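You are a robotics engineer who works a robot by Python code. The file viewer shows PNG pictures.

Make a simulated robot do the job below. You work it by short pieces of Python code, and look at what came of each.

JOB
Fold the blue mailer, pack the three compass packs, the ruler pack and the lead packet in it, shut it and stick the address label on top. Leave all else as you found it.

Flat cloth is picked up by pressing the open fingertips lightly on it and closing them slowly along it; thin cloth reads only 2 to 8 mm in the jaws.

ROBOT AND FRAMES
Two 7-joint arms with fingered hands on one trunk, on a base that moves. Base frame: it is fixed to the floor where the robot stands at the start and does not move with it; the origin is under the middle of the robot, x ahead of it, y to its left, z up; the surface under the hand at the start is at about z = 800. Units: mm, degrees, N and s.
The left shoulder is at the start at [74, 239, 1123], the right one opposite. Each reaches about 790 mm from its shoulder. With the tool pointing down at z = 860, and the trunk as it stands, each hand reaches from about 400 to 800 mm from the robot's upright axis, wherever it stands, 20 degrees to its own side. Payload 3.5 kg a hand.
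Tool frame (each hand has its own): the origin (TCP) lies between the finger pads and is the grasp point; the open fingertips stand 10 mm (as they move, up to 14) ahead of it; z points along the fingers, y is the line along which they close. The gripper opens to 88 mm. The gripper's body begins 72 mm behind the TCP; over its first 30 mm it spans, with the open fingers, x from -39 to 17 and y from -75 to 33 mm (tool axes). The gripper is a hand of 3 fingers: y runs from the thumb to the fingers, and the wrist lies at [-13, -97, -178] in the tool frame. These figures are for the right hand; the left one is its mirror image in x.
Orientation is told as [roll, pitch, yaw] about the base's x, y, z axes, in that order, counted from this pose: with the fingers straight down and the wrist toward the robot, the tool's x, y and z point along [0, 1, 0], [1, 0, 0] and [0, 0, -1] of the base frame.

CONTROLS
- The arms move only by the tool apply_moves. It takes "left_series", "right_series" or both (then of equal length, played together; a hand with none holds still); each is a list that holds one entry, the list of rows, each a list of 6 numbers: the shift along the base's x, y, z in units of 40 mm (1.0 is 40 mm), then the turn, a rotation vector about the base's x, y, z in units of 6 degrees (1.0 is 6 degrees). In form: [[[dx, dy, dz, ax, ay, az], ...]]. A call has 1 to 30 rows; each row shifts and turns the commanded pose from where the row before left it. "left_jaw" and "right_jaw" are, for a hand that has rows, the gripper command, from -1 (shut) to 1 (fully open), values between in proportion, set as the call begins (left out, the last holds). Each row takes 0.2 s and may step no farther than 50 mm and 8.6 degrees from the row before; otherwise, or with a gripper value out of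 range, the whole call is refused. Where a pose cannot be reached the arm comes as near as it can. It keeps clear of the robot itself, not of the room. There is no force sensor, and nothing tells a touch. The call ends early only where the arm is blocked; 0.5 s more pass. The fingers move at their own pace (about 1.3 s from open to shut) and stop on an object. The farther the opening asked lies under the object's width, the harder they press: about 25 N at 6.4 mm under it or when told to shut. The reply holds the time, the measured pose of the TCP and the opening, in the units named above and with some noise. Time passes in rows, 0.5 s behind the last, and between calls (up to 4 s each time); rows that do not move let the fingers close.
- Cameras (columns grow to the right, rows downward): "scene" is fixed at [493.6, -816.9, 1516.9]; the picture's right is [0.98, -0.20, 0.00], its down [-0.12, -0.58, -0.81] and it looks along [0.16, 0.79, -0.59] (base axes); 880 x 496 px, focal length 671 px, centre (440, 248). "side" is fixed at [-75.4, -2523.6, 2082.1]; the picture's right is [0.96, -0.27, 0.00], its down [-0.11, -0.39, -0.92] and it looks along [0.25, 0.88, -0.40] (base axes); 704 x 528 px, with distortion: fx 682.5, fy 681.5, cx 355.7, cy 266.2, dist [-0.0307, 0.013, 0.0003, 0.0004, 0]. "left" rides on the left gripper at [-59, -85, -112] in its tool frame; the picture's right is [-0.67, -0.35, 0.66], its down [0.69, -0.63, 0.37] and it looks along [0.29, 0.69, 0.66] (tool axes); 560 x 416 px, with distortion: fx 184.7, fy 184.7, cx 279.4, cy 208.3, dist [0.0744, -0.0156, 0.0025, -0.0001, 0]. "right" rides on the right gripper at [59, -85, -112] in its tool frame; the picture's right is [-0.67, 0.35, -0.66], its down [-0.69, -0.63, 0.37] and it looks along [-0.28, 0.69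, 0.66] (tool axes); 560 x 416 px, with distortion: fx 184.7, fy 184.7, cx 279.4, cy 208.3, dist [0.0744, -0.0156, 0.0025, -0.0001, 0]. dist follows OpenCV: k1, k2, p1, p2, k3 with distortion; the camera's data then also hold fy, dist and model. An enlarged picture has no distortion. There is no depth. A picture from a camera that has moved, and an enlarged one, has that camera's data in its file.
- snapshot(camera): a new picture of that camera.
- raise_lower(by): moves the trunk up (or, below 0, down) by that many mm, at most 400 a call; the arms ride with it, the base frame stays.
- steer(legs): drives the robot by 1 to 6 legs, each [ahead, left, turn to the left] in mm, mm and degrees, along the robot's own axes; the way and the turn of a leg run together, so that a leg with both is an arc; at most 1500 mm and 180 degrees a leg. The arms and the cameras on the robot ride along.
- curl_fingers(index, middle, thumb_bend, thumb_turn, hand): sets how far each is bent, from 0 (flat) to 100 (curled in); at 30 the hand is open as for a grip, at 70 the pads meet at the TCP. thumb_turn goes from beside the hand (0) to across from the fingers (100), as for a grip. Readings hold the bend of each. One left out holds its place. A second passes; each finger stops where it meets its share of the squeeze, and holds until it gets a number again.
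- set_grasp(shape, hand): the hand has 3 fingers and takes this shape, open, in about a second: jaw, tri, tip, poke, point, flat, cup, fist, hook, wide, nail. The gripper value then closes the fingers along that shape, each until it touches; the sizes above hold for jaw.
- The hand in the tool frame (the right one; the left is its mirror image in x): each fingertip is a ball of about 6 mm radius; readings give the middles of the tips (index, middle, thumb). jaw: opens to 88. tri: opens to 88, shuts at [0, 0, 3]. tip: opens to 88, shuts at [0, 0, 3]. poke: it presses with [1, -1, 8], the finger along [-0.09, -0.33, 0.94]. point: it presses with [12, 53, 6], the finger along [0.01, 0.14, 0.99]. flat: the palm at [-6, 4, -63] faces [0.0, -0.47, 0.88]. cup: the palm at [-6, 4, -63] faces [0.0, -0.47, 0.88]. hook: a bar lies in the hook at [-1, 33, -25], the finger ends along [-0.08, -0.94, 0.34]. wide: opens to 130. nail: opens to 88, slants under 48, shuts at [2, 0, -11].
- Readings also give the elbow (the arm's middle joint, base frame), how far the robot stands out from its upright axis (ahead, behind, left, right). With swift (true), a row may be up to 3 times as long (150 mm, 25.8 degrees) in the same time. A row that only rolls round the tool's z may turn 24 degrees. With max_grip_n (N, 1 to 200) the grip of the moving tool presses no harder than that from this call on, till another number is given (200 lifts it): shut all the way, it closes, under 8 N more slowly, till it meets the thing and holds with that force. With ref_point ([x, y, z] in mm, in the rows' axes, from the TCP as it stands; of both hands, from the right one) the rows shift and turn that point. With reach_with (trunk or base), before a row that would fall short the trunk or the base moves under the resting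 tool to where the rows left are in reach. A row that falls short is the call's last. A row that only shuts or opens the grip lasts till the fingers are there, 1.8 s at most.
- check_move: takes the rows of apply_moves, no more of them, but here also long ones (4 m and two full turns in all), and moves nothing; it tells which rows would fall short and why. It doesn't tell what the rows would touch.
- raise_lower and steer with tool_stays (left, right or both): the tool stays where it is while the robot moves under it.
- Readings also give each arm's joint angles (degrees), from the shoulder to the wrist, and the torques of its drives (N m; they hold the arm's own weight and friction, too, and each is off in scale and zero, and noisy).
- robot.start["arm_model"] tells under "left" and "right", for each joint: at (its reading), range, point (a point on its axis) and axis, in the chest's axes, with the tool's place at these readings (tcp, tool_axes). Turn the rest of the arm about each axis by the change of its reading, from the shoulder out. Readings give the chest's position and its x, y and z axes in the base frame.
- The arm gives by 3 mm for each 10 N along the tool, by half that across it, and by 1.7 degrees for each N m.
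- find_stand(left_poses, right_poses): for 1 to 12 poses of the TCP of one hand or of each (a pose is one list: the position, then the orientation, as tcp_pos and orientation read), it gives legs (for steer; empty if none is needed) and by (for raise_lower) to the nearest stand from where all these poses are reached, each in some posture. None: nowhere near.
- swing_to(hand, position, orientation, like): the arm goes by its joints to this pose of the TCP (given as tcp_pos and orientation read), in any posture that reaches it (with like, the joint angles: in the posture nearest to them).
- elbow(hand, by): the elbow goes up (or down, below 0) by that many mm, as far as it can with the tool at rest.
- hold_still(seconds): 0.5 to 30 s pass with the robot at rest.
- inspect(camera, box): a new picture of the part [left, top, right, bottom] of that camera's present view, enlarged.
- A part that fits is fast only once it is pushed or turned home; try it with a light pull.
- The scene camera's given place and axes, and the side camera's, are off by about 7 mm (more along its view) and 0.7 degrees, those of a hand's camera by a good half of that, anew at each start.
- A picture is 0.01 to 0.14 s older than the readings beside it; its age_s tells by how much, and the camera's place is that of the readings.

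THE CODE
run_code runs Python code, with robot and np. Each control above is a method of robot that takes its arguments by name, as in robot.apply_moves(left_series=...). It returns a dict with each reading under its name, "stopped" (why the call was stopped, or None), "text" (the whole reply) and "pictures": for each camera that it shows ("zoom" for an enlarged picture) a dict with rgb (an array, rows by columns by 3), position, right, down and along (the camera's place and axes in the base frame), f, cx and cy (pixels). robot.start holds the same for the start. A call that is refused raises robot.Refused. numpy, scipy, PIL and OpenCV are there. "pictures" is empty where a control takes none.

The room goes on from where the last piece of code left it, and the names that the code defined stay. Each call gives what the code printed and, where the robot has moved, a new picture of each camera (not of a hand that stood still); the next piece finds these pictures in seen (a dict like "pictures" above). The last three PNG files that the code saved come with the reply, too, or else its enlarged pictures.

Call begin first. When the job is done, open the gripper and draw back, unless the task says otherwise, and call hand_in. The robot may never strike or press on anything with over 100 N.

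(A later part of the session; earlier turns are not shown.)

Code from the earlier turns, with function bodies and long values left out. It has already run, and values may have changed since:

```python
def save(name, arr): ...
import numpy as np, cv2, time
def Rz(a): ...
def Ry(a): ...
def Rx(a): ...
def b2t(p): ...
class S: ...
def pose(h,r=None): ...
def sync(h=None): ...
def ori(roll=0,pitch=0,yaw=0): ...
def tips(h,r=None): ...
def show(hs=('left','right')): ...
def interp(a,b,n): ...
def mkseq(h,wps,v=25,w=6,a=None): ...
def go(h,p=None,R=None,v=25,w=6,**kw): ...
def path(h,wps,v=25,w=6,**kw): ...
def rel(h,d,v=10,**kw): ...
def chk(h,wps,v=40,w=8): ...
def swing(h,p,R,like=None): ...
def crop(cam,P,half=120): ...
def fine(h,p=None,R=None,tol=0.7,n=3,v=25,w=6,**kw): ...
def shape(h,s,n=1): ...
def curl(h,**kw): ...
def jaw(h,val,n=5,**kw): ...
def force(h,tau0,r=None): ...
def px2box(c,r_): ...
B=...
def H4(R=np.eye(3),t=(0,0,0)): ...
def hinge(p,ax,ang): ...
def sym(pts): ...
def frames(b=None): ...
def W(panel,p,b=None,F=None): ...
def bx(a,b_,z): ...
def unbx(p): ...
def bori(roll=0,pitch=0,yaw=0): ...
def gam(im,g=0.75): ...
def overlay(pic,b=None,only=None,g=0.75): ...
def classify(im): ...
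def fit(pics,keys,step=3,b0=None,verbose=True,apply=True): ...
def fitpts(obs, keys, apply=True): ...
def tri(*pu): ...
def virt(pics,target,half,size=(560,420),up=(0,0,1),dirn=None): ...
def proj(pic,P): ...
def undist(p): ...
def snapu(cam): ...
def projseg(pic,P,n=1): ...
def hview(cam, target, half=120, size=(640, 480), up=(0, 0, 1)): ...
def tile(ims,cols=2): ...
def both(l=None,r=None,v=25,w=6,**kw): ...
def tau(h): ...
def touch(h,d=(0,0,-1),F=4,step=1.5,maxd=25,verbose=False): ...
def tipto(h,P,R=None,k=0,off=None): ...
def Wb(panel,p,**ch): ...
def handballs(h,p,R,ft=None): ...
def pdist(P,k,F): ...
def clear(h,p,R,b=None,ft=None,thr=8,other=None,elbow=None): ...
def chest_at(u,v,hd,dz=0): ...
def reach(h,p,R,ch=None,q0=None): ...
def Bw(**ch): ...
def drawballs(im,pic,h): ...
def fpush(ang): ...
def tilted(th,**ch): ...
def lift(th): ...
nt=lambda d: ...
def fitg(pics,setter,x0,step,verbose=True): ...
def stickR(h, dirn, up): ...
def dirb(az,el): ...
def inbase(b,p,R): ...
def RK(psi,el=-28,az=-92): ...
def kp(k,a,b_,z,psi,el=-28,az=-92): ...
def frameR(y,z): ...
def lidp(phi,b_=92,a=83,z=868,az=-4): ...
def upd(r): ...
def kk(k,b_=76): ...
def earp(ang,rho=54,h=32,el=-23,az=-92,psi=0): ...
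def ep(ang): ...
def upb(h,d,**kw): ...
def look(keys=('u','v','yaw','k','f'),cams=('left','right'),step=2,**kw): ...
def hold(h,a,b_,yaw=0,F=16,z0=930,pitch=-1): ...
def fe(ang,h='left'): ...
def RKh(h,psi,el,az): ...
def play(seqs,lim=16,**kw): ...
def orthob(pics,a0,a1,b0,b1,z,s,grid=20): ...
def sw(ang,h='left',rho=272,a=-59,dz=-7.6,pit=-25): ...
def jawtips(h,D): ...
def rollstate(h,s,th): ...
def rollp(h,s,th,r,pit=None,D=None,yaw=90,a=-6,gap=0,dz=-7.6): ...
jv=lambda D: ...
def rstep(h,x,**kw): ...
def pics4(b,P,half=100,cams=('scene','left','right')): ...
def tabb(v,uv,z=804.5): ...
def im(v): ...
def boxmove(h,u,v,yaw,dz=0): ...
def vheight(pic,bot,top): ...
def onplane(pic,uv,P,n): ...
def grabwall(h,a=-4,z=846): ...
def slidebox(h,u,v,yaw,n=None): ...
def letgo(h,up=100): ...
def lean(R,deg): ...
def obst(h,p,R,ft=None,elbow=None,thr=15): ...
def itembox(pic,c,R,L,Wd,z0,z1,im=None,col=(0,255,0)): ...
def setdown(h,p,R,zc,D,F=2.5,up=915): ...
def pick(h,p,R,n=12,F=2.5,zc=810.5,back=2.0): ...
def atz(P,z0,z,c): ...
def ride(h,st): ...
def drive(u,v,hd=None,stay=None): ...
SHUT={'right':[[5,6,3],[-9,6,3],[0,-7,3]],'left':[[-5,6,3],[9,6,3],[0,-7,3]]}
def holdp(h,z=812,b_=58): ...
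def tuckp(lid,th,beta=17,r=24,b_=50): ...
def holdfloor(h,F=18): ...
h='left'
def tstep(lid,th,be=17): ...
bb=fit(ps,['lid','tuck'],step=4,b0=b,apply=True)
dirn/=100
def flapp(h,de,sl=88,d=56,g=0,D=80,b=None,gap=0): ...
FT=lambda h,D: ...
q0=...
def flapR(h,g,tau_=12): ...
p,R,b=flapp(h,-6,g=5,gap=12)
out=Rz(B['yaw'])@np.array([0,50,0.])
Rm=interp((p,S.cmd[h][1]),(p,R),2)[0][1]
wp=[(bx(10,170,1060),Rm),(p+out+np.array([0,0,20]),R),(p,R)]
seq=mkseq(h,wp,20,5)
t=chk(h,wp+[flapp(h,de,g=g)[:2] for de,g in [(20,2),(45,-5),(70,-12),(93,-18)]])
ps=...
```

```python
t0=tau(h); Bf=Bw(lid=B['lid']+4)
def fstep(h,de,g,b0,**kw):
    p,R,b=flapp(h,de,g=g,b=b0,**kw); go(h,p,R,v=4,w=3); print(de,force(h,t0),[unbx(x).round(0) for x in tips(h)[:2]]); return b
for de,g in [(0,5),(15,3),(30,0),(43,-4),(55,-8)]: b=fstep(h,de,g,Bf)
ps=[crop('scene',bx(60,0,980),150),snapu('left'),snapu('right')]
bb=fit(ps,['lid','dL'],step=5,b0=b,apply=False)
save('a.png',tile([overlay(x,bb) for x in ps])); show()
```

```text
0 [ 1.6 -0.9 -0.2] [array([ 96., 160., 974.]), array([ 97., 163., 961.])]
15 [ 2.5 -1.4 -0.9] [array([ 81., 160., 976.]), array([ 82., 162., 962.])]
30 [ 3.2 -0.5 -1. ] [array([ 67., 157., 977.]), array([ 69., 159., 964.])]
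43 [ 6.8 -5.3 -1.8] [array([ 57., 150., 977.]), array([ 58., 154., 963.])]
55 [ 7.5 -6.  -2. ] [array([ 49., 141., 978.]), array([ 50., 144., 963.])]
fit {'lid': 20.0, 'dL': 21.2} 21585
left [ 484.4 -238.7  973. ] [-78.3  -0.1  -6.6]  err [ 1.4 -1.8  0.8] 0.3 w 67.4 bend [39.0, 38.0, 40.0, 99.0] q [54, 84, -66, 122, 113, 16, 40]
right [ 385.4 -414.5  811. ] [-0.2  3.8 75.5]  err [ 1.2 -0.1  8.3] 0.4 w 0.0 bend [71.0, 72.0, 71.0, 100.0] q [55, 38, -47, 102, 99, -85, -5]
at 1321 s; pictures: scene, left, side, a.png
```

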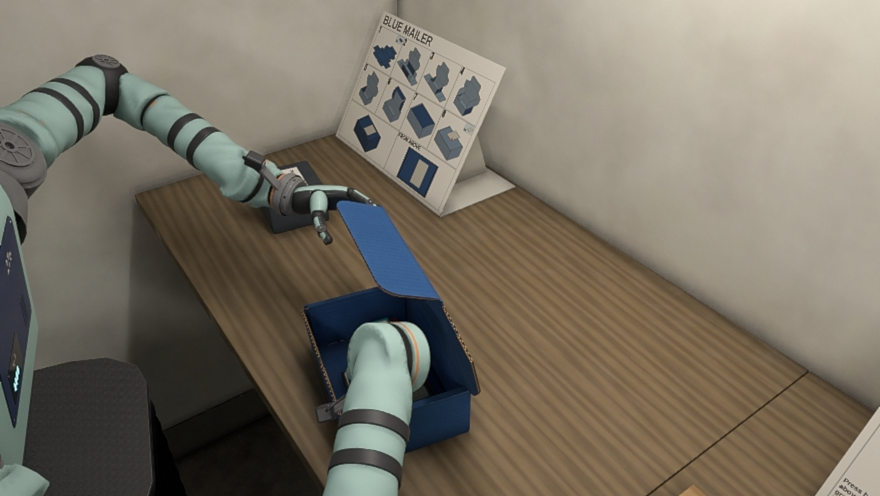

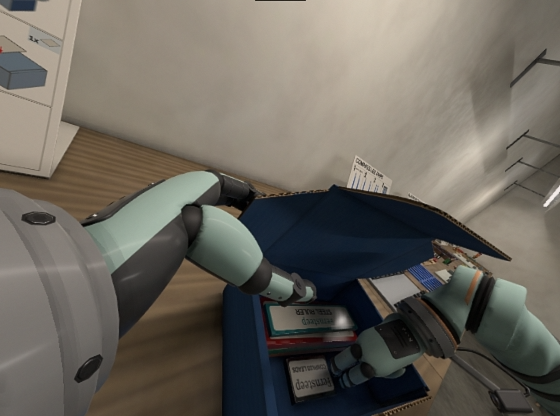

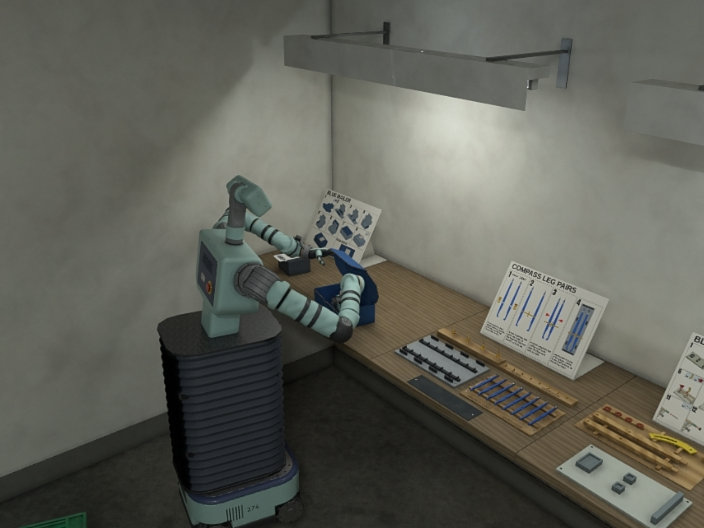

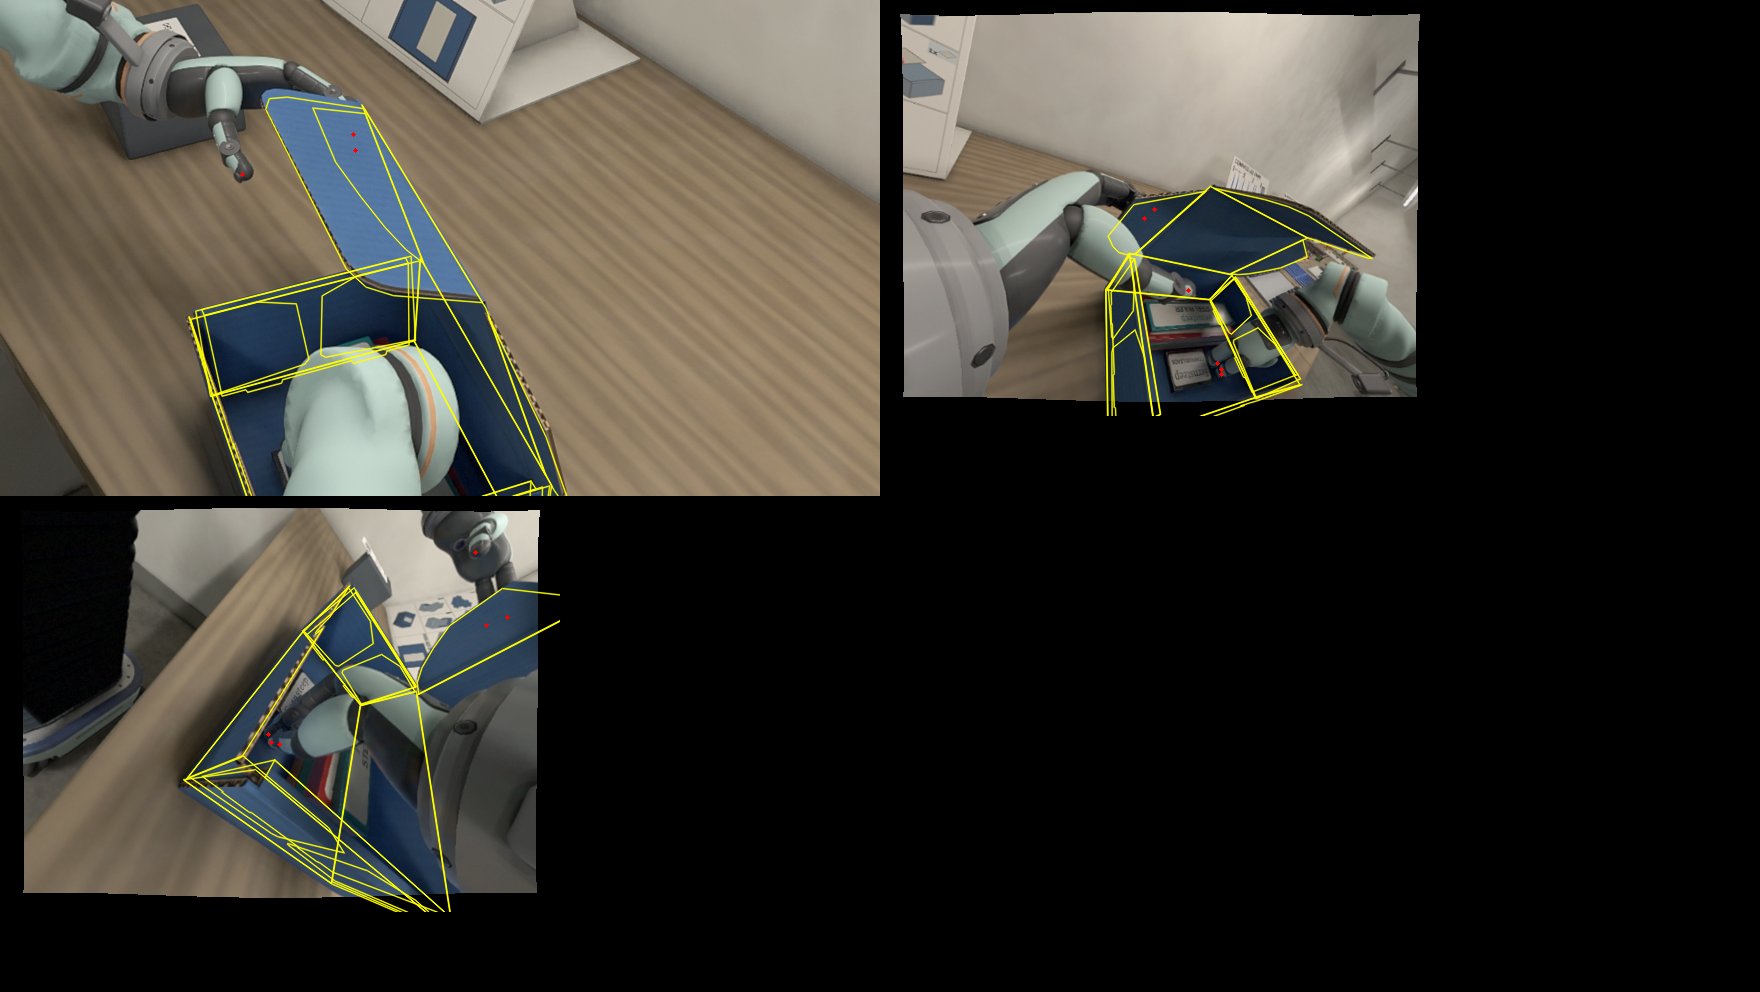

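```python
for de,g in [(43,-4),(30,0),(15,3),(0,5)]: b=fstep(h,de,g,Bf)
p,R,b=flapp(h,-6,g=5,gap=10); go(h,p,R,v=5)
ps=[crop('scene',bx(60,0,980),150),snapu('left'),snapu('right')]
fit(ps,['k','lid','tuck','dL','dR'],step=3)
save('a.png',tile([overlay(x) for x in ps]))
def dpinch(h,de,beta=17,d=23,sl=92,b=None):
    s=1 if h=='left' else -1; n=h[0].upper(); b=dict(b or B); b['d'+n]=de+beta
    M=frames(b)['d'+n][:3,:3]; z=M@np.array([0,-s,0.]); y=M@np.array([0,0,-1.]); R=np.c_[np.cross(y,z),y,z]
    b['d'+n]=de; P=W('d'+n,[154.4+sl,s*(105.5+d),0],b)
    return P-R@np.array([s*1.5,0,3]),R,b
q0=S.r['left_joint angles']
for de,be in [(0,5),(0,17),(20,17),(40,17),(60,17),(75,17),(85,17),(92,17)]:
    p,R,b=dpinch(h,de,be); q=reach(h,p,R,q0=q0); q0=q[0]
    c=clear(h,p,R,b=b,ft=SHUT[h],thr=20,other=S.cmd['right'],elbow=q[2])
    print(de,unbx(p).round(0),q[:2],q[2].round(0),{k:v for k,v in c.items() if not k.endswith('dL')})
```

```text
43 [ 4.6 -5.5 -0.9] [array([ 55., 150., 978.]), array([ 54., 152., 963.])]
30 [ 2.9 -2.5 -0.3] [array([ 67., 156., 978.]), array([ 67., 157., 962.])]
15 [ 0.7 -0.1 -0.2] [array([ 82., 159., 977.]), array([ 83., 161., 961.])]
0 [-0.1  0.3  0.1] [array([ 97., 160., 975.]), array([ 97., 162., 959.])]
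fit {'k': 91.4, 'lid': 2.2, 'tuck': 50.2, 'dL': 7.0, 'dR': 0.8} 21705
0 [ 68. 131. 973.] ([56, 70, -68, 100, 59, 27, 90], 0.2) [ 313.  143. 1060.] {'idxT-lid': 15, 'midT-lid': 15, 'thbT-lid': 14}
0 [ 68. 131. 973.] ([41, 64, -49, 109, 107, 19, 37], 0.0) [ 284.  150. 1006.] {'idxT-lid': 16, 'midT-lid': 16, 'thbT-lid': 13}
20 [ 59. 130. 972.] ([45, 63, -59, 120, 123, 58, -2], 0.1) [ 296.  137. 1005.] {'idxT-lid': 16, 'midT-lid': 16, 'thbT-lid': 13}
40 [ 51. 125. 972.] ([43, 49, -58, 122, 112, 92, -29], 0.0) [297.  88. 951.] {'idxT-lid': 16, 'midT-lid': 16, 'thbT-lid': 14}
60 [ 46. 118. 972.] ([41, 30, -54, 116, 89, 119, -53], 0.1) [283.   9. 897.] {'idxT-lid': 17, 'midT-lid': 17, 'thbT-lid': 14}
75 [ 43. 111. 971.] ([40, 15, -48, 105, 69, 130, -66], 0.0) [256. -60. 869.] {'wrist-f': 19, 'idxT-lid': 17, 'midT-lid': 17, 'thbT-lid': 14}
85 [ 43. 107. 971.] ([40, 5, -42, 97, 56, 134, -71], 0.1) [ 238. -107.  864.] {'wrist-f': 11, 'idxT-lid': 17, 'midT-lid': 17, 'thbT-lid': 14, 'wrist-other': 6, 'arm-other': 16}
92 [ 43. 104. 971.] ([41, -2, -38, 90, 48, 137, -73], 0.0) [ 227. -140.  867.] {'wrist-f': 7, 'arm-f': 14, 'idxT-lid': 18, 'midT-lid': 18, 'thb-lid': 18, 'thbT-lid': 13, 'wrist-other': -19, 'arm-other': -9}
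at 1327 s; pictures: scene, left, side, a.png
```

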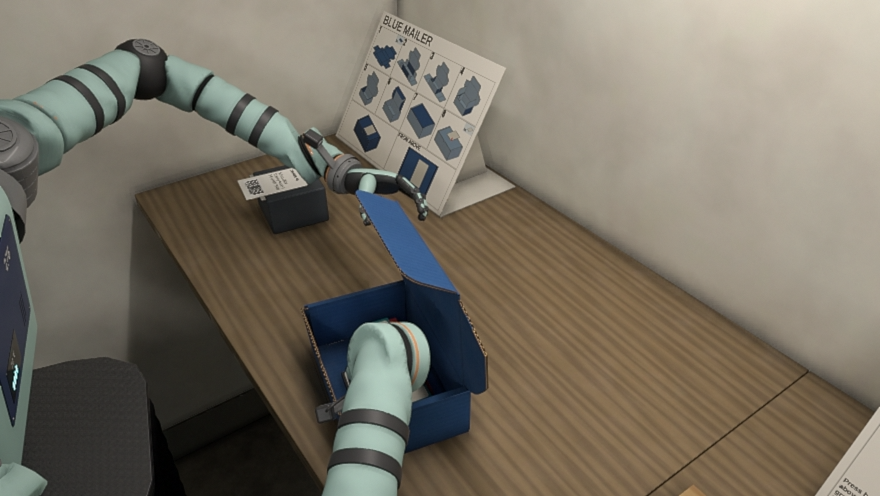

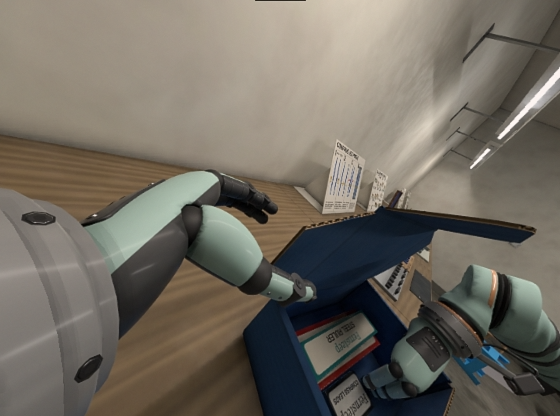

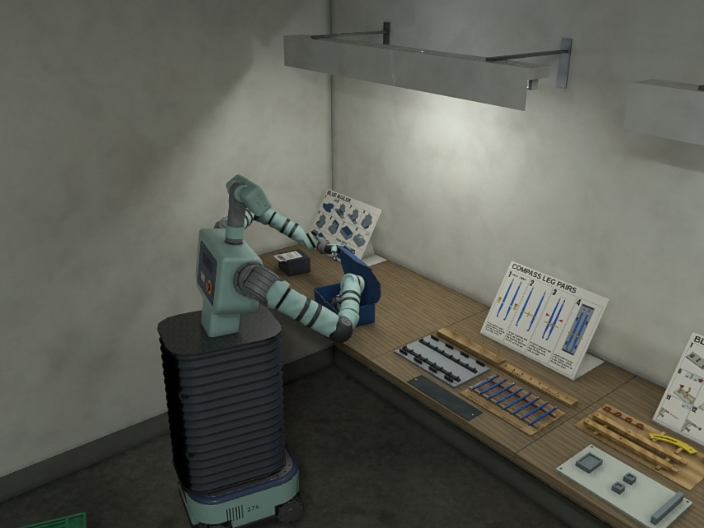

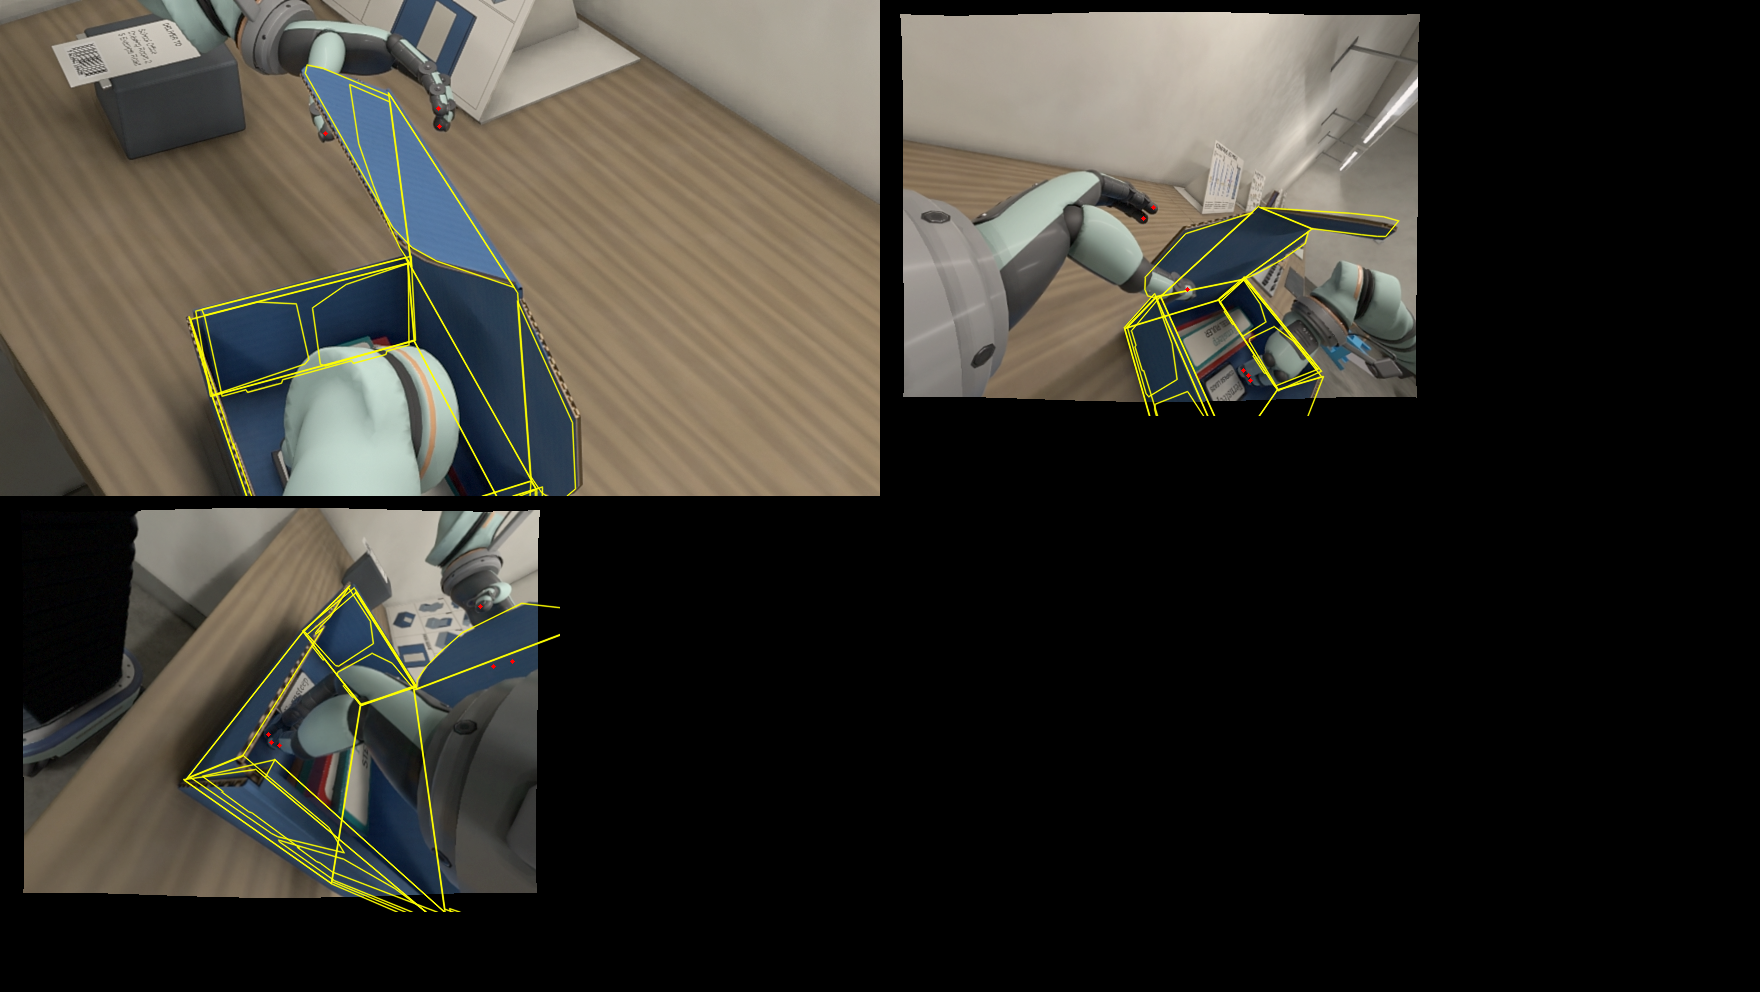

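```python
B['lid']+=B['k']-90; B['k']=90
p,R,b=dpinch(h,B['dL'],6); zt=R[:,2]
go(h,p-zt*35,R,v=8,w=3); fine(h,p,R,v=8); t0=tau(h)
jaw(h,-1,9,max_grip_n=15); print(force(h,t0))
def dstep(h,de,lid,be=17):
    p,R,b=dpinch(h,de,be,b=Bw(lid=lid)); go(h,p,R,v=4,w=3); print(de,lid,force(h,t0),b2t(S.r[h+'_elbow']).round(0),np.round(S.r[h+'_joint angles']).astype(int)); return b
for x in [(8,2,17),(20,-2),(32,-5),(44,-7)]: b=dstep(h,*x)
ps=[crop('scene',bx(60,0,980),150),snapu('left'),snapu('right')]
bb=fit(ps,['lid','dL'],step=5,b0=b,apply=False)
save('a.png',tile([overlay(x,bb) for x in ps]))
```

```text
[-0.6 -0.2 -2.9]
8 2 [-0.1  0.6 -6.5] [ 304.  148. 1037.] [ 50  69 -62 116 121  39  18]
20 -2 [-2.6  4.5 -6.5] [ 315.  135. 1040.] [ 54  67 -66 122 133  60  -3]
32 -5 [-1.9  3.8 -6.8] [ 330.  112. 1023.] [ 56  60 -66 125 134  84 -19]
44 -7 [-2.3  5.1 -6. ] [ 345.   71. 1004.] [ 58  52 -66 125 126 109 -35]
fit {'lid': -6.4, 'dL': 43.7} 23172
at 1343 s; pictures: scene, left, side, a.png
```

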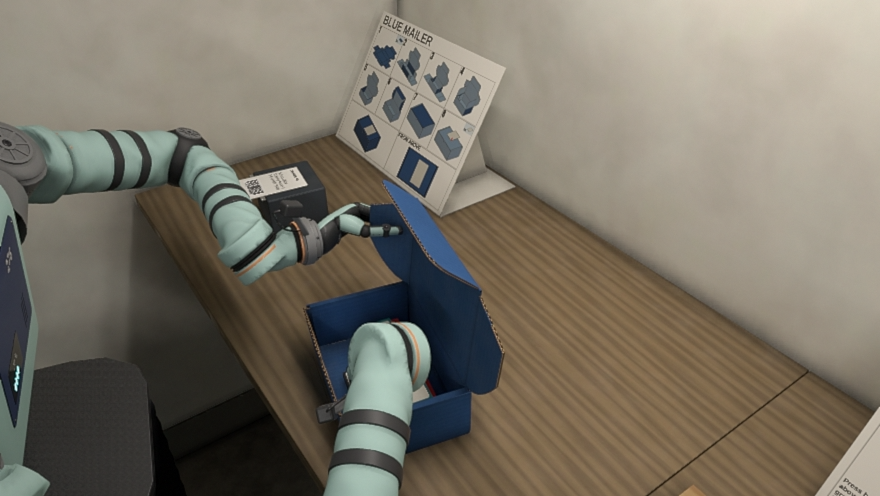

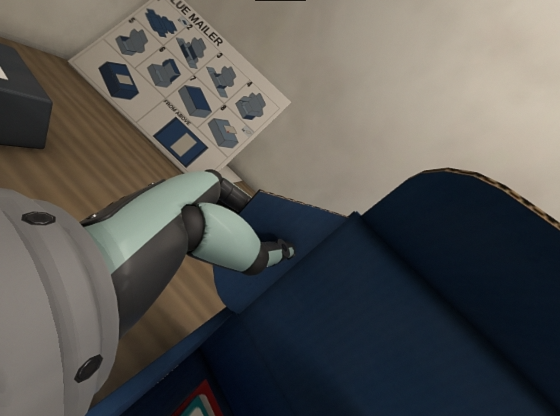

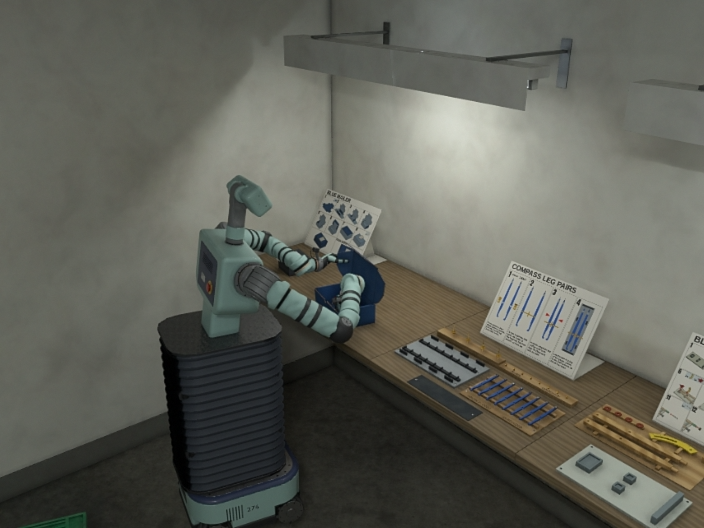

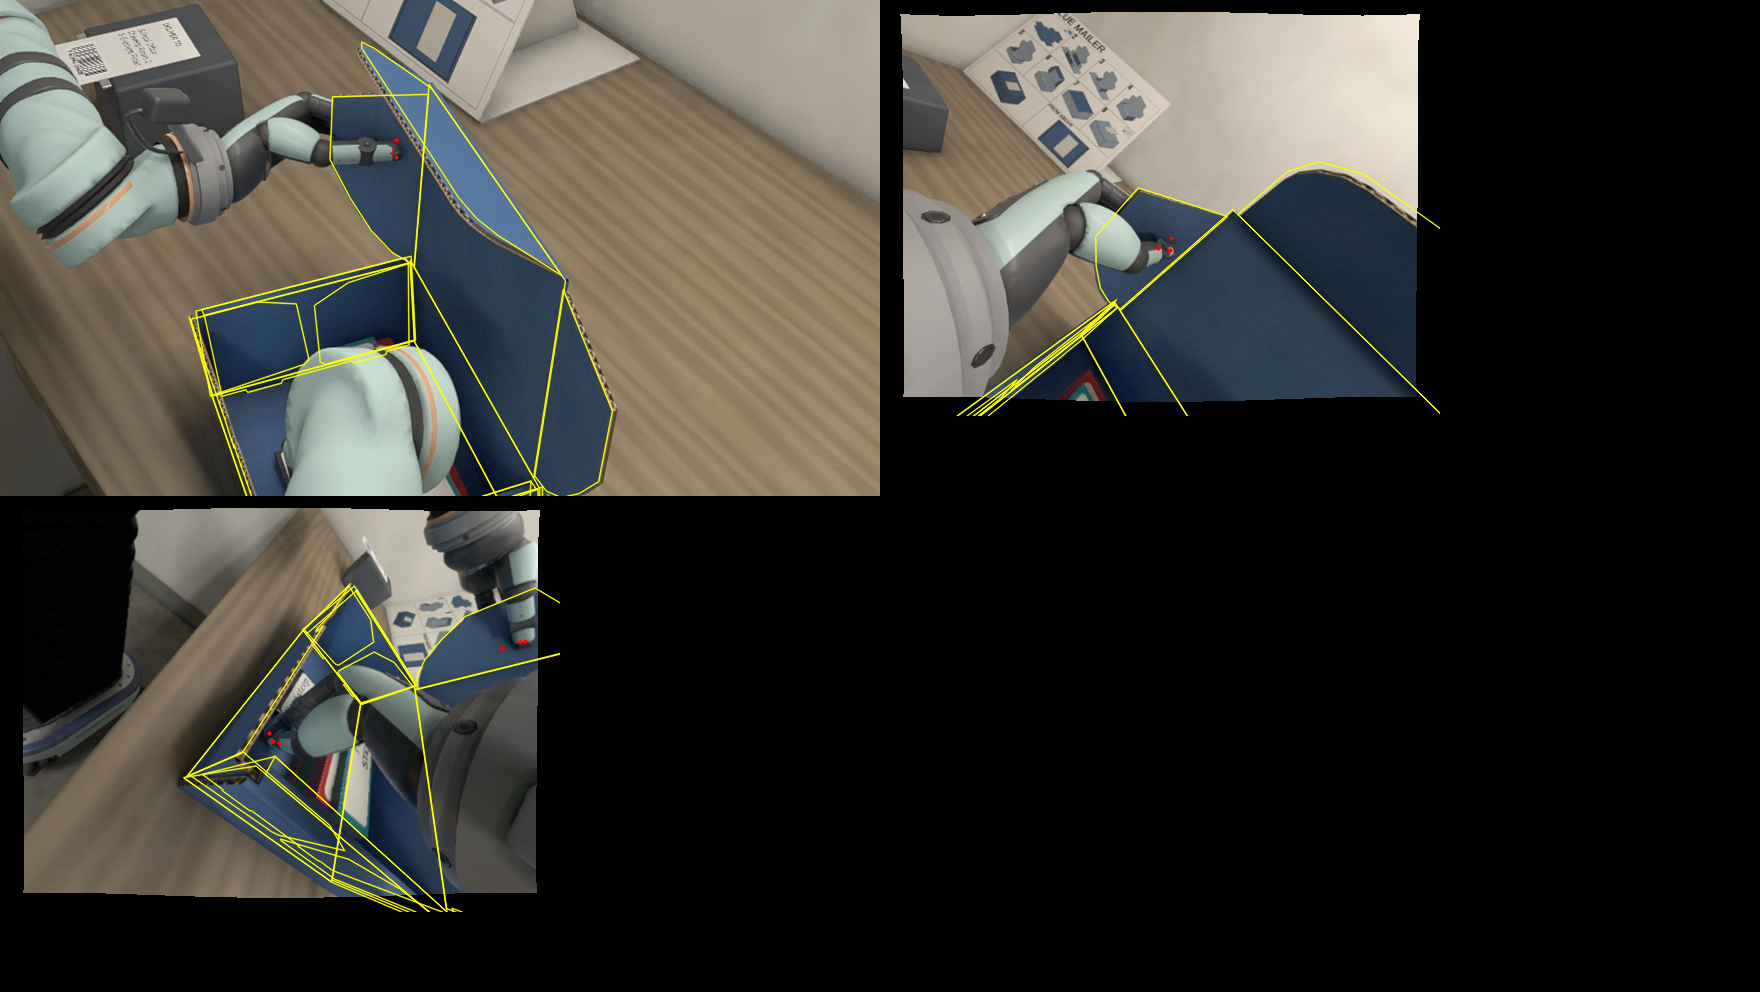

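```python
xs=[(55,-8),(65,-8),(73,-8),(80,-8)]
t=chk(h,[dpinch(h,de,17,b=Bw(lid=l))[:2] for de,l in xs]); print(t[:250])
p,R,b=dpinch(h,80,17,b=Bw(lid=-8)); print(clear(h,p,R,b=b,thr=25,other=pose('right')))
if t.startswith('every'):
    for x in xs: b=dstep(h,*x)
    ps=[crop('scene',bx(60,0,980),150),snapu('left')]
    bb=fit(ps,['lid','dL'],step=5,b0=b,apply=False)
    save('a.png',tile([overlay(x,bb) for x in ps]))
    for x in [(70,-7,17),(60,-5,16),(55,-3,8),(54,-2,0)]: b=dstep(h,*x)
    jaw(h,jv(46),5); rel(h,-S.cmd[h][1][:,2]*65,v=12)
    ps=[crop('scene',bx(60,0,980),150),snapu('left'),snapu('right')]
    fit(ps,['lid','dL','tuck','dR','k'],step=3,b0=b)
    save('b.png',tile([overlay(x) for x in ps]))
```

```text
every row is in reach
left fingertips at the last pose, as now bent (base frame): [[601.0, -41.0, 982.0], [599.0, -40.0, 968.0], [602.0, -51.0, 978.0]]
{'idxT-lid': 16, 'midT-lid': 16, 'thb-lid': 22, 'thbT-lid': 15, 'idx-dL': 0, 'idxT-dL': -6, 'mid-dL': 4, 'midT-dL': -4, 'thb-dL': 12, 'thbT-dL': 0, 'palm-dL': 8, 'wrist-other': 22}
55 -8 [-1.9  5.9 -7.5] [357.  25. 998.] [ 62  44 -68 121 112 133 -51]
65 -8 [-1.8  8.8 -2.3] [346. -12. 964.] [ 59  34 -63 115  90 152 -74]
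73 -8 [ 1.5  8.4 -4.2] [316. -55. 916.] [ 52  22 -52 109  73 152 -87]
80 -8 [ 5.4  7.3 -5.2] [288. -88. 890.] [ 48  13 -46 103  65 148 -90]
fit {'lid': -7.6, 'dL': 83.4} 20161
70 -7 [ 5.6  5.6 -5.6] [295. -48. 894.] [ 46  21 -48 111  81 137 -78]
60 -5 [ 1.7  3.  -5.8] [314.   8. 922.] [ 48  33 -53 119  99 126 -62]
55 -3 [ 1.1  4.4 -5.2] [316.  59. 947.] [ 47  44 -56 124 115 106 -43]
54 -2 [ 2.2  3.6 -5.2] [312.  91. 968.] [ 46  51 -57 125 124  91 -31]
fit {'lid': -1.7, 'dL': 49.3, 'tuck': 57.0, 'dR': 2.7, 'k': 90.0} 21313
at 1358 s; pictures: scene, left, side, a.png, b.png
```

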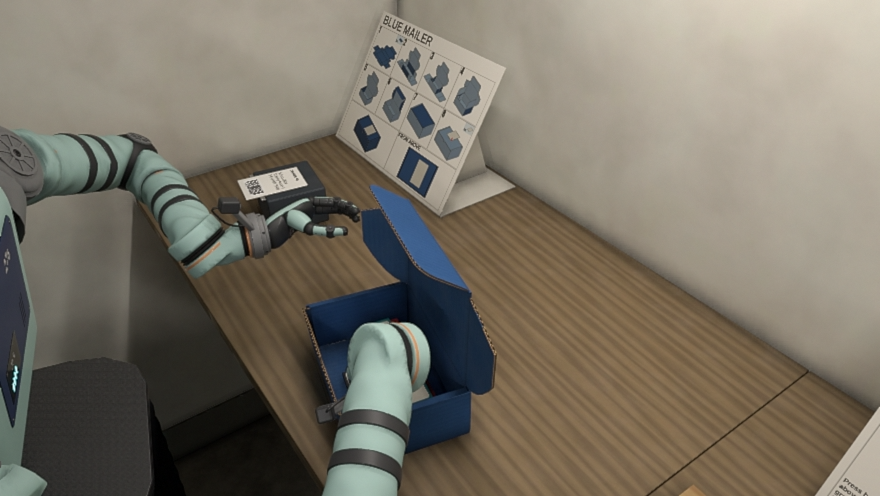

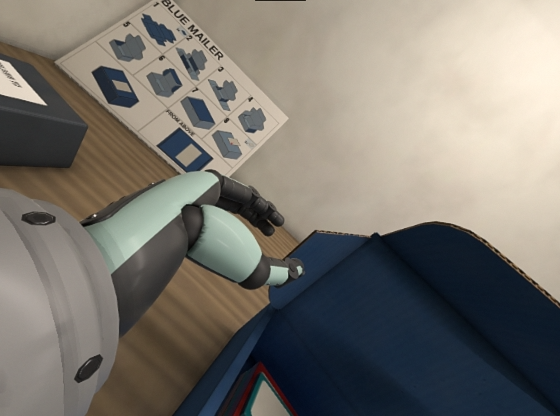

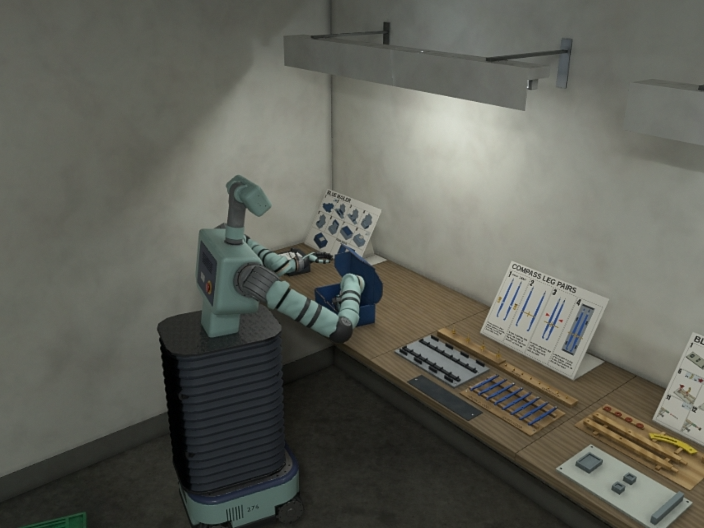

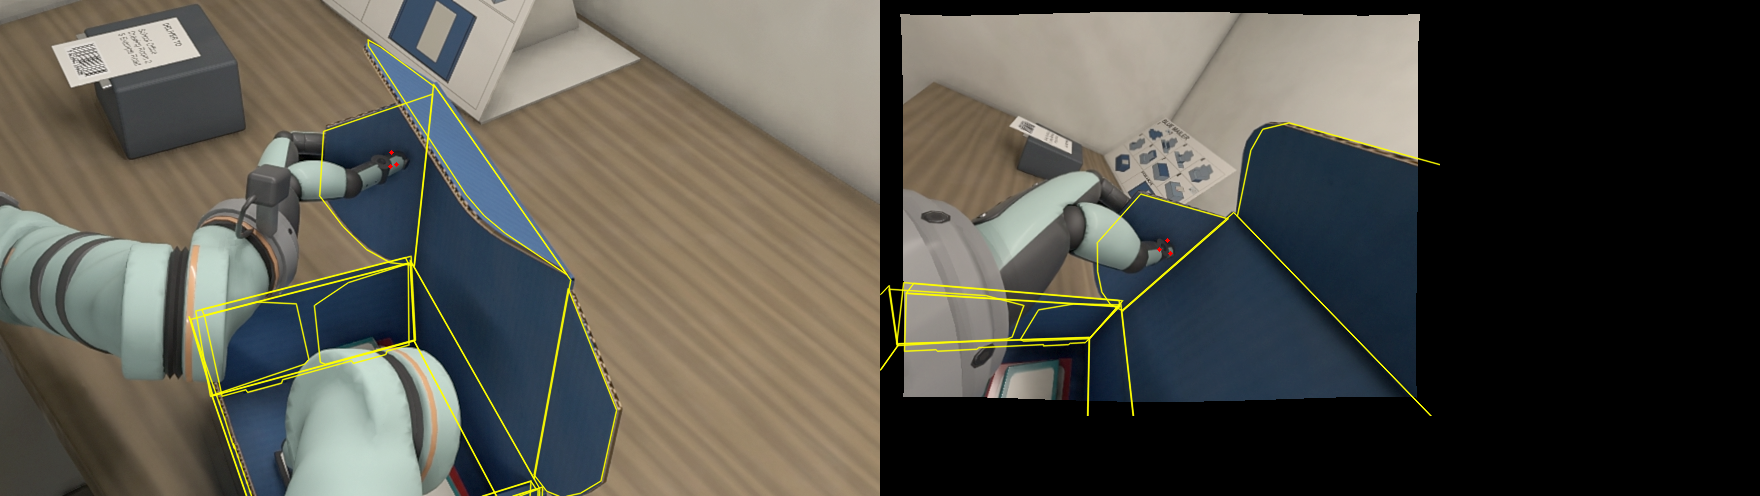

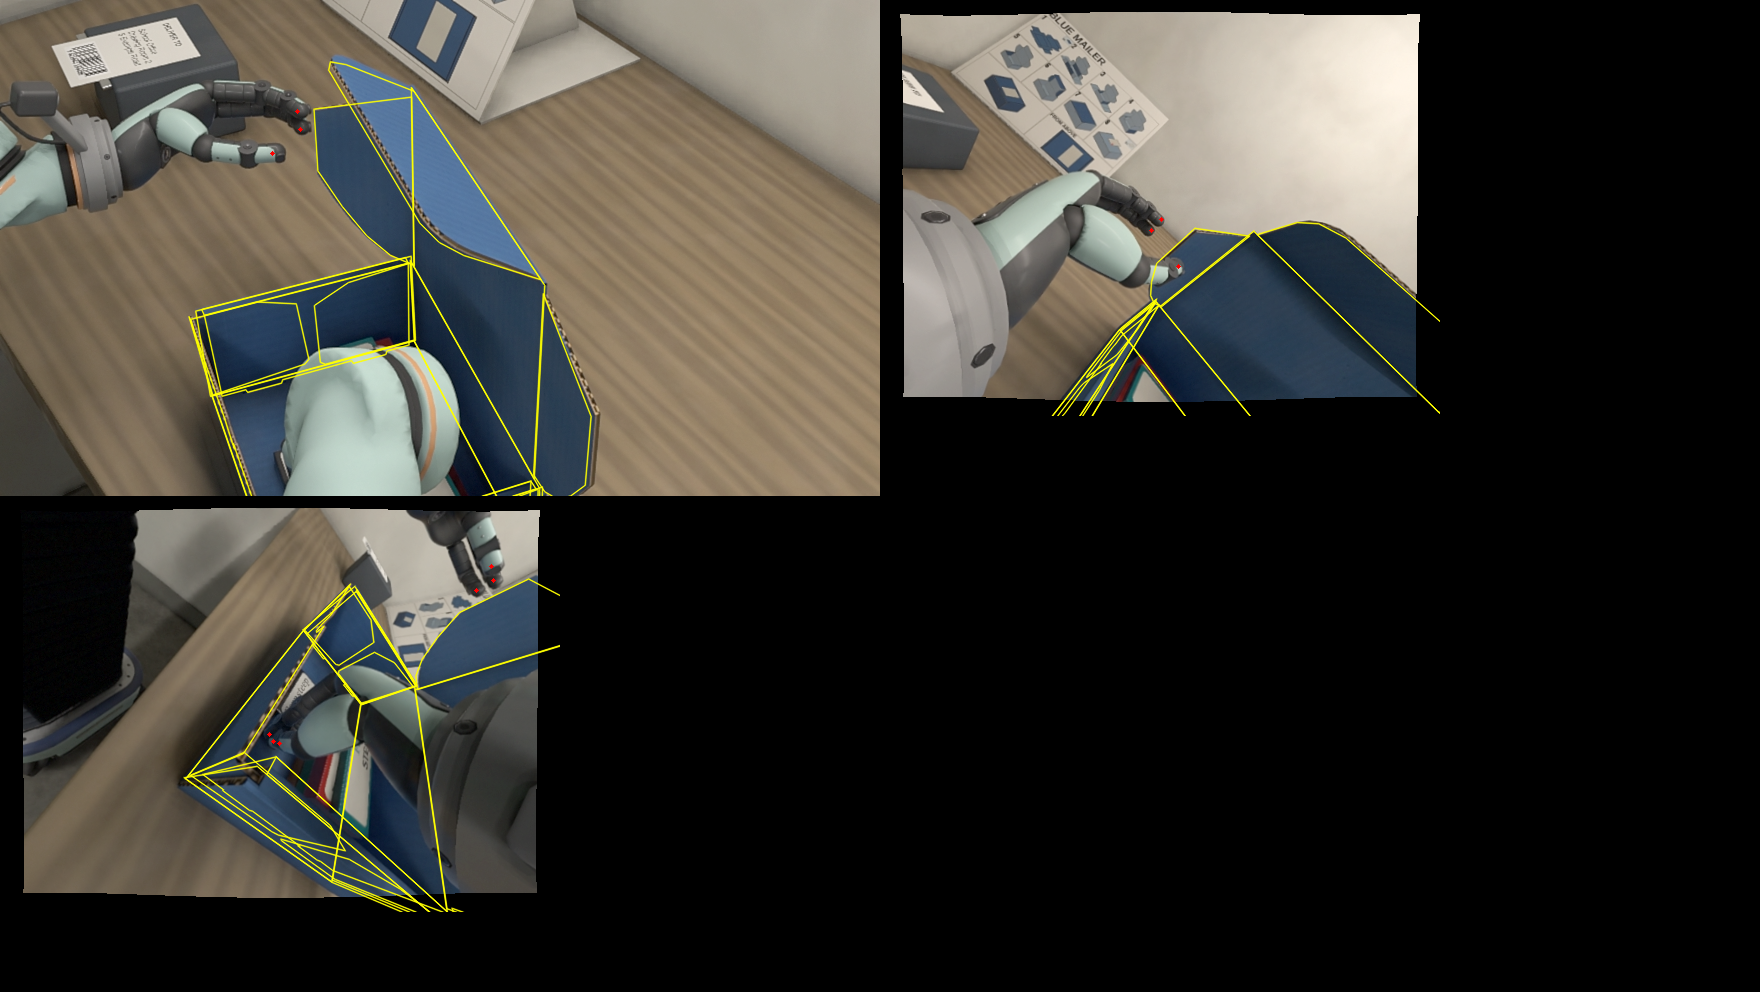

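```python
def holdp(h,z=812,b_=56,ln=10,a=-34):
    s=1 if h=='left' else -1; R=Rz(B['yaw'])@Ry(-ln)@ori(0,4,-s*90)
    return bx(a-(z-812)*np.tan(np.radians(ln))*0.3,s*b_,z),R
for z in (812,850,900,925): print(z,nt(clear('left',*holdp('left',z),ft=SHUT['left'],thr=18)))
upb('right',[0,0,25],v=8); upb('right',[-5,0,95],v=22); upb('right',[-20,-150,20])
wp=[(bx(-30,215,985),flapR('left',-15,20)),(bx(-30,215,985),flapR('left',0,55)),(bx(-40,190,960),bori(0,0,-35)),(bx(-50,130,930),holdp('left')[1]),holdp('left',925)]
for x in mkseq('left',wp)[::2]:
    c=clear('left',*x,thr=12,other=S.cmd['right']); o=obst('left',*x)
    if c or o: print(unbx(x[0]).round(0),c,o)
print(chk('left',wp)[:300])
```

```text
812 {'idx-base': 4, 'mid-base': 5, 'thb-base': 9, 'idx-f': 18, 'thb-f': 15, 'palm-f': 15, 'thb-pL': 17, 'palm-pL': 18, 'thb-iL': 15, 'palm-iL': 18, 'wrist-dL': 16, 'idx-table': 7, 'mid-table': 8, 'thb-table': 13}
850 {'thb-pL': 15, 'thb-iL': 15}
900 {}
925 {}
left hand would fall short: row 2, 3, 4 (row 2: joint 3, 5 at its end (1 is at the shoulder); short by 1.0 mm and 15.0 degrees; another posture of the arm reaches the last pose; with reach_with the robot looks for a place from which the rows are in reach)
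left fingertips at the last pose, as now ben
at 1362 s; pictures: scene, right, side
```

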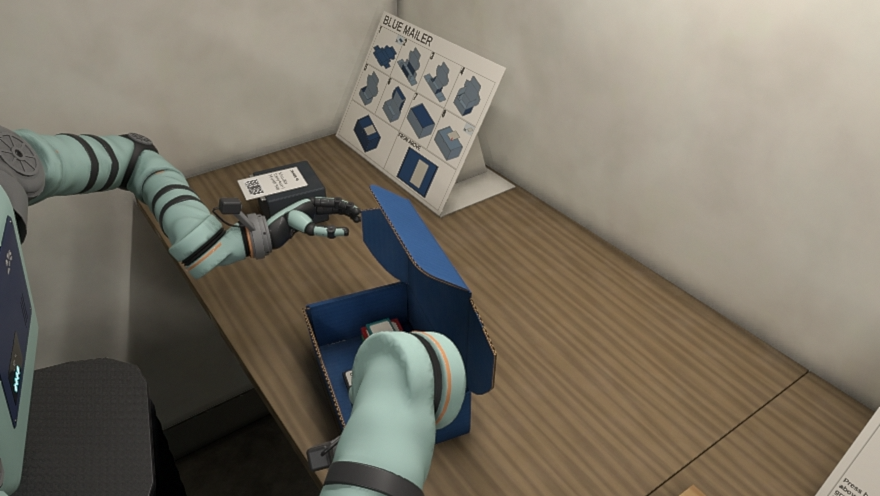

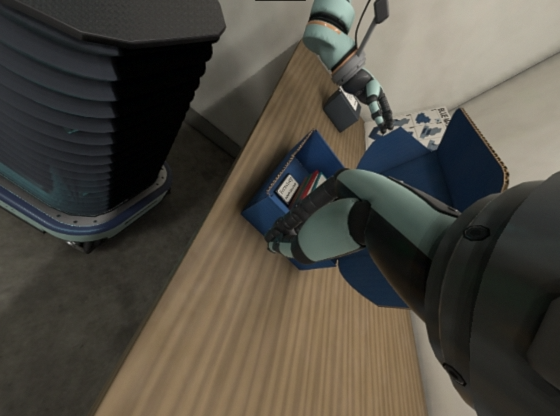

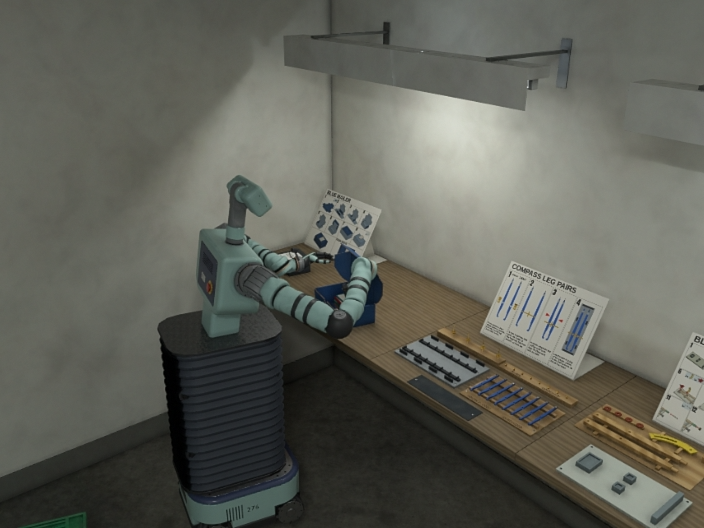

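```python
def wristpose(h,wc,R): return np.array(wc)-R@np.array([13 if h=='left' else -13,-97,-178]),R
def unflip(h,like=(40,80,-30,115,100,-75,20)):
    s=1 if h=='left' else -1; wc=bx(-70,s*390,1130)
    a=wristpose(h,wc,flapR(h,-25,10)); t=chk(h,[a]); print(t[:200])
    for x in mkseq(h,[a])[::2]:
        c=clear(h,*x,thr=12); o=obst(h,*x)
        if c or o: print(unbx(x[0]).round(0),c,o)
    if not t.startswith('every'): return
    go(h,*a); print(S.r[h+'_joint angles'])
    e=wristpose(h,wc,bori(0,-5,-s*65)); swing(h,*e,like=like); sync(h); show()
unflip('left')
```

```text
every row is in reach
left fingertips at the last pose, as now bent (base frame): [[621.0, 130.0, 1117.0], [620.0, 132.0, 1104.0], [582.0, 106.0, 1113.0]]
near limit left [ 62.  98. -55. 112. 165.   4.  16.]
[62.1, 98.0, -55.3, 111.8, 164.6, 4.2, 16.1]
left [478.1 -90.  960.2] [ -0.1  -5.4 -79.6]  err [0. 0. 0.] 0.0 w 34.5 bend [55.0, 55.0, 54.0, 100.0] q [30, 72, -4, 109, 129, -89, -9]
right [ 321.9 -554.2  939.9] [-0.1  4.  75.4]  err [-0.  -1.  -2.8] 0.1 w 0.0 bend [71.0, 72.0, 71.0, 100.0] q [52, 67, -30, 117, 130, -94, -8]
at 1367 s; pictures: scene, left, side
```

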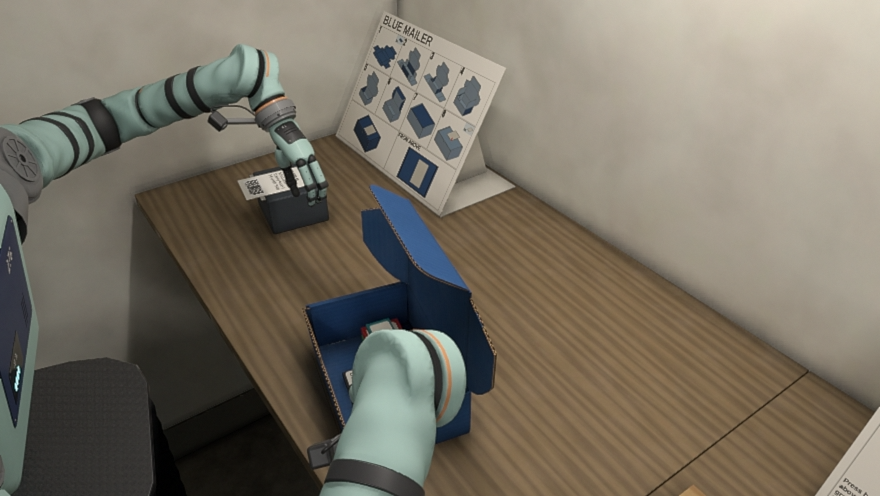

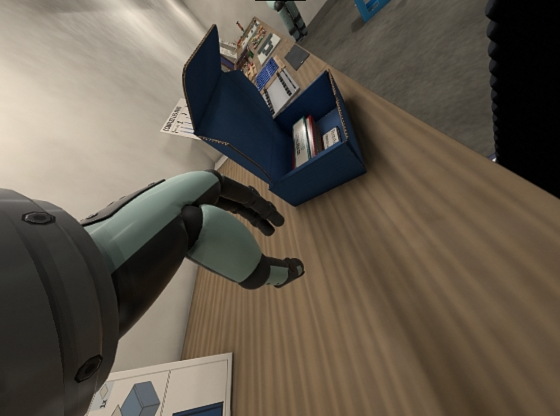

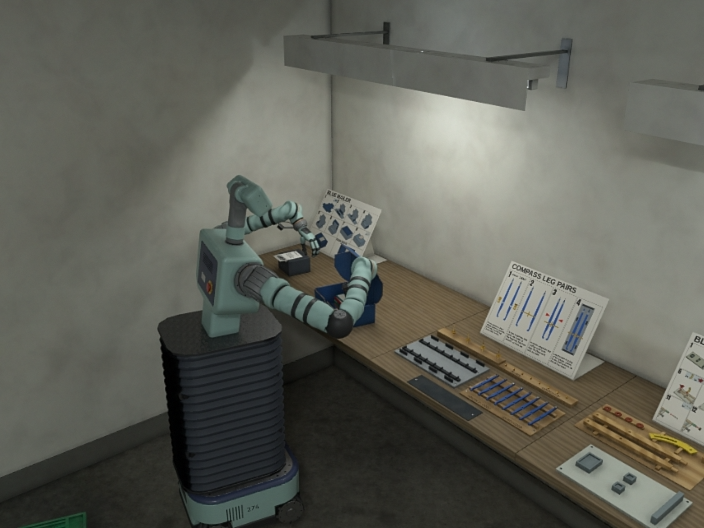

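```python
jaw('left',-1,5,max_grip_n=14)
wp=[(bx(-55,170,935),holdp('left')[1]),holdp('left',925)]
for x in mkseq('left',wp)[::2]:
    c=clear('left',*x,thr=12,other=S.cmd['right'])
    if c: print(unbx(x[0]).round(0),c)
path('left',wp)
ps=[crop('scene',bx(0,0,920),250),snapu('left'),snapu('right')]; fit(ps,['u','v','yaw','lid'],step=2,apply=False)
holdfloor('left')
h='right'; jaw(h,jv(70),3)
p,R,b=dpinch(h,B['dR'],6); zt=R[:,2]
wp=[(bx(0,-250,980),bori(0,-5,30)),(bx(60,-240,985),flapR(h,5,50)),(p-zt*85,R),(p-zt*40,R)]
for x in mkseq(h,wp)[::2]:
    c=clear(h,*x,thr=10,other=S.cmd['left']); o=obst(h,*x)
    if c or o: print(unbx(x[0]).round(0),c,o)
xs=[(8,-2),(20,-3),(32,-5),(44,-7),(55,-8),(65,-8),(73,-8),(80,-8)]
t=chk(h,wp+[(p,R)]+[dpinch(h,de,17,b=Bw(lid=l))[:2] for de,l in xs]); print(t[:300])
```

```text
fit {'u': 438.0, 'v': -373.8, 'yaw': -15.2, 'lid': -2.2} 17331
touch left went 16 at [ 419.2 -311.9  811.7] F [ 5.2 -4.9 19.8]
every row is in reach
right fingertips at the last pose, as now bent (base frame): [[640.0, -294.0, 982.0], [638.0, -295.0, 968.0], [635.0, -224.0, 976.0]]
at 1384 s; pictures: scene, right, left, side, 1852_zoom.png
```

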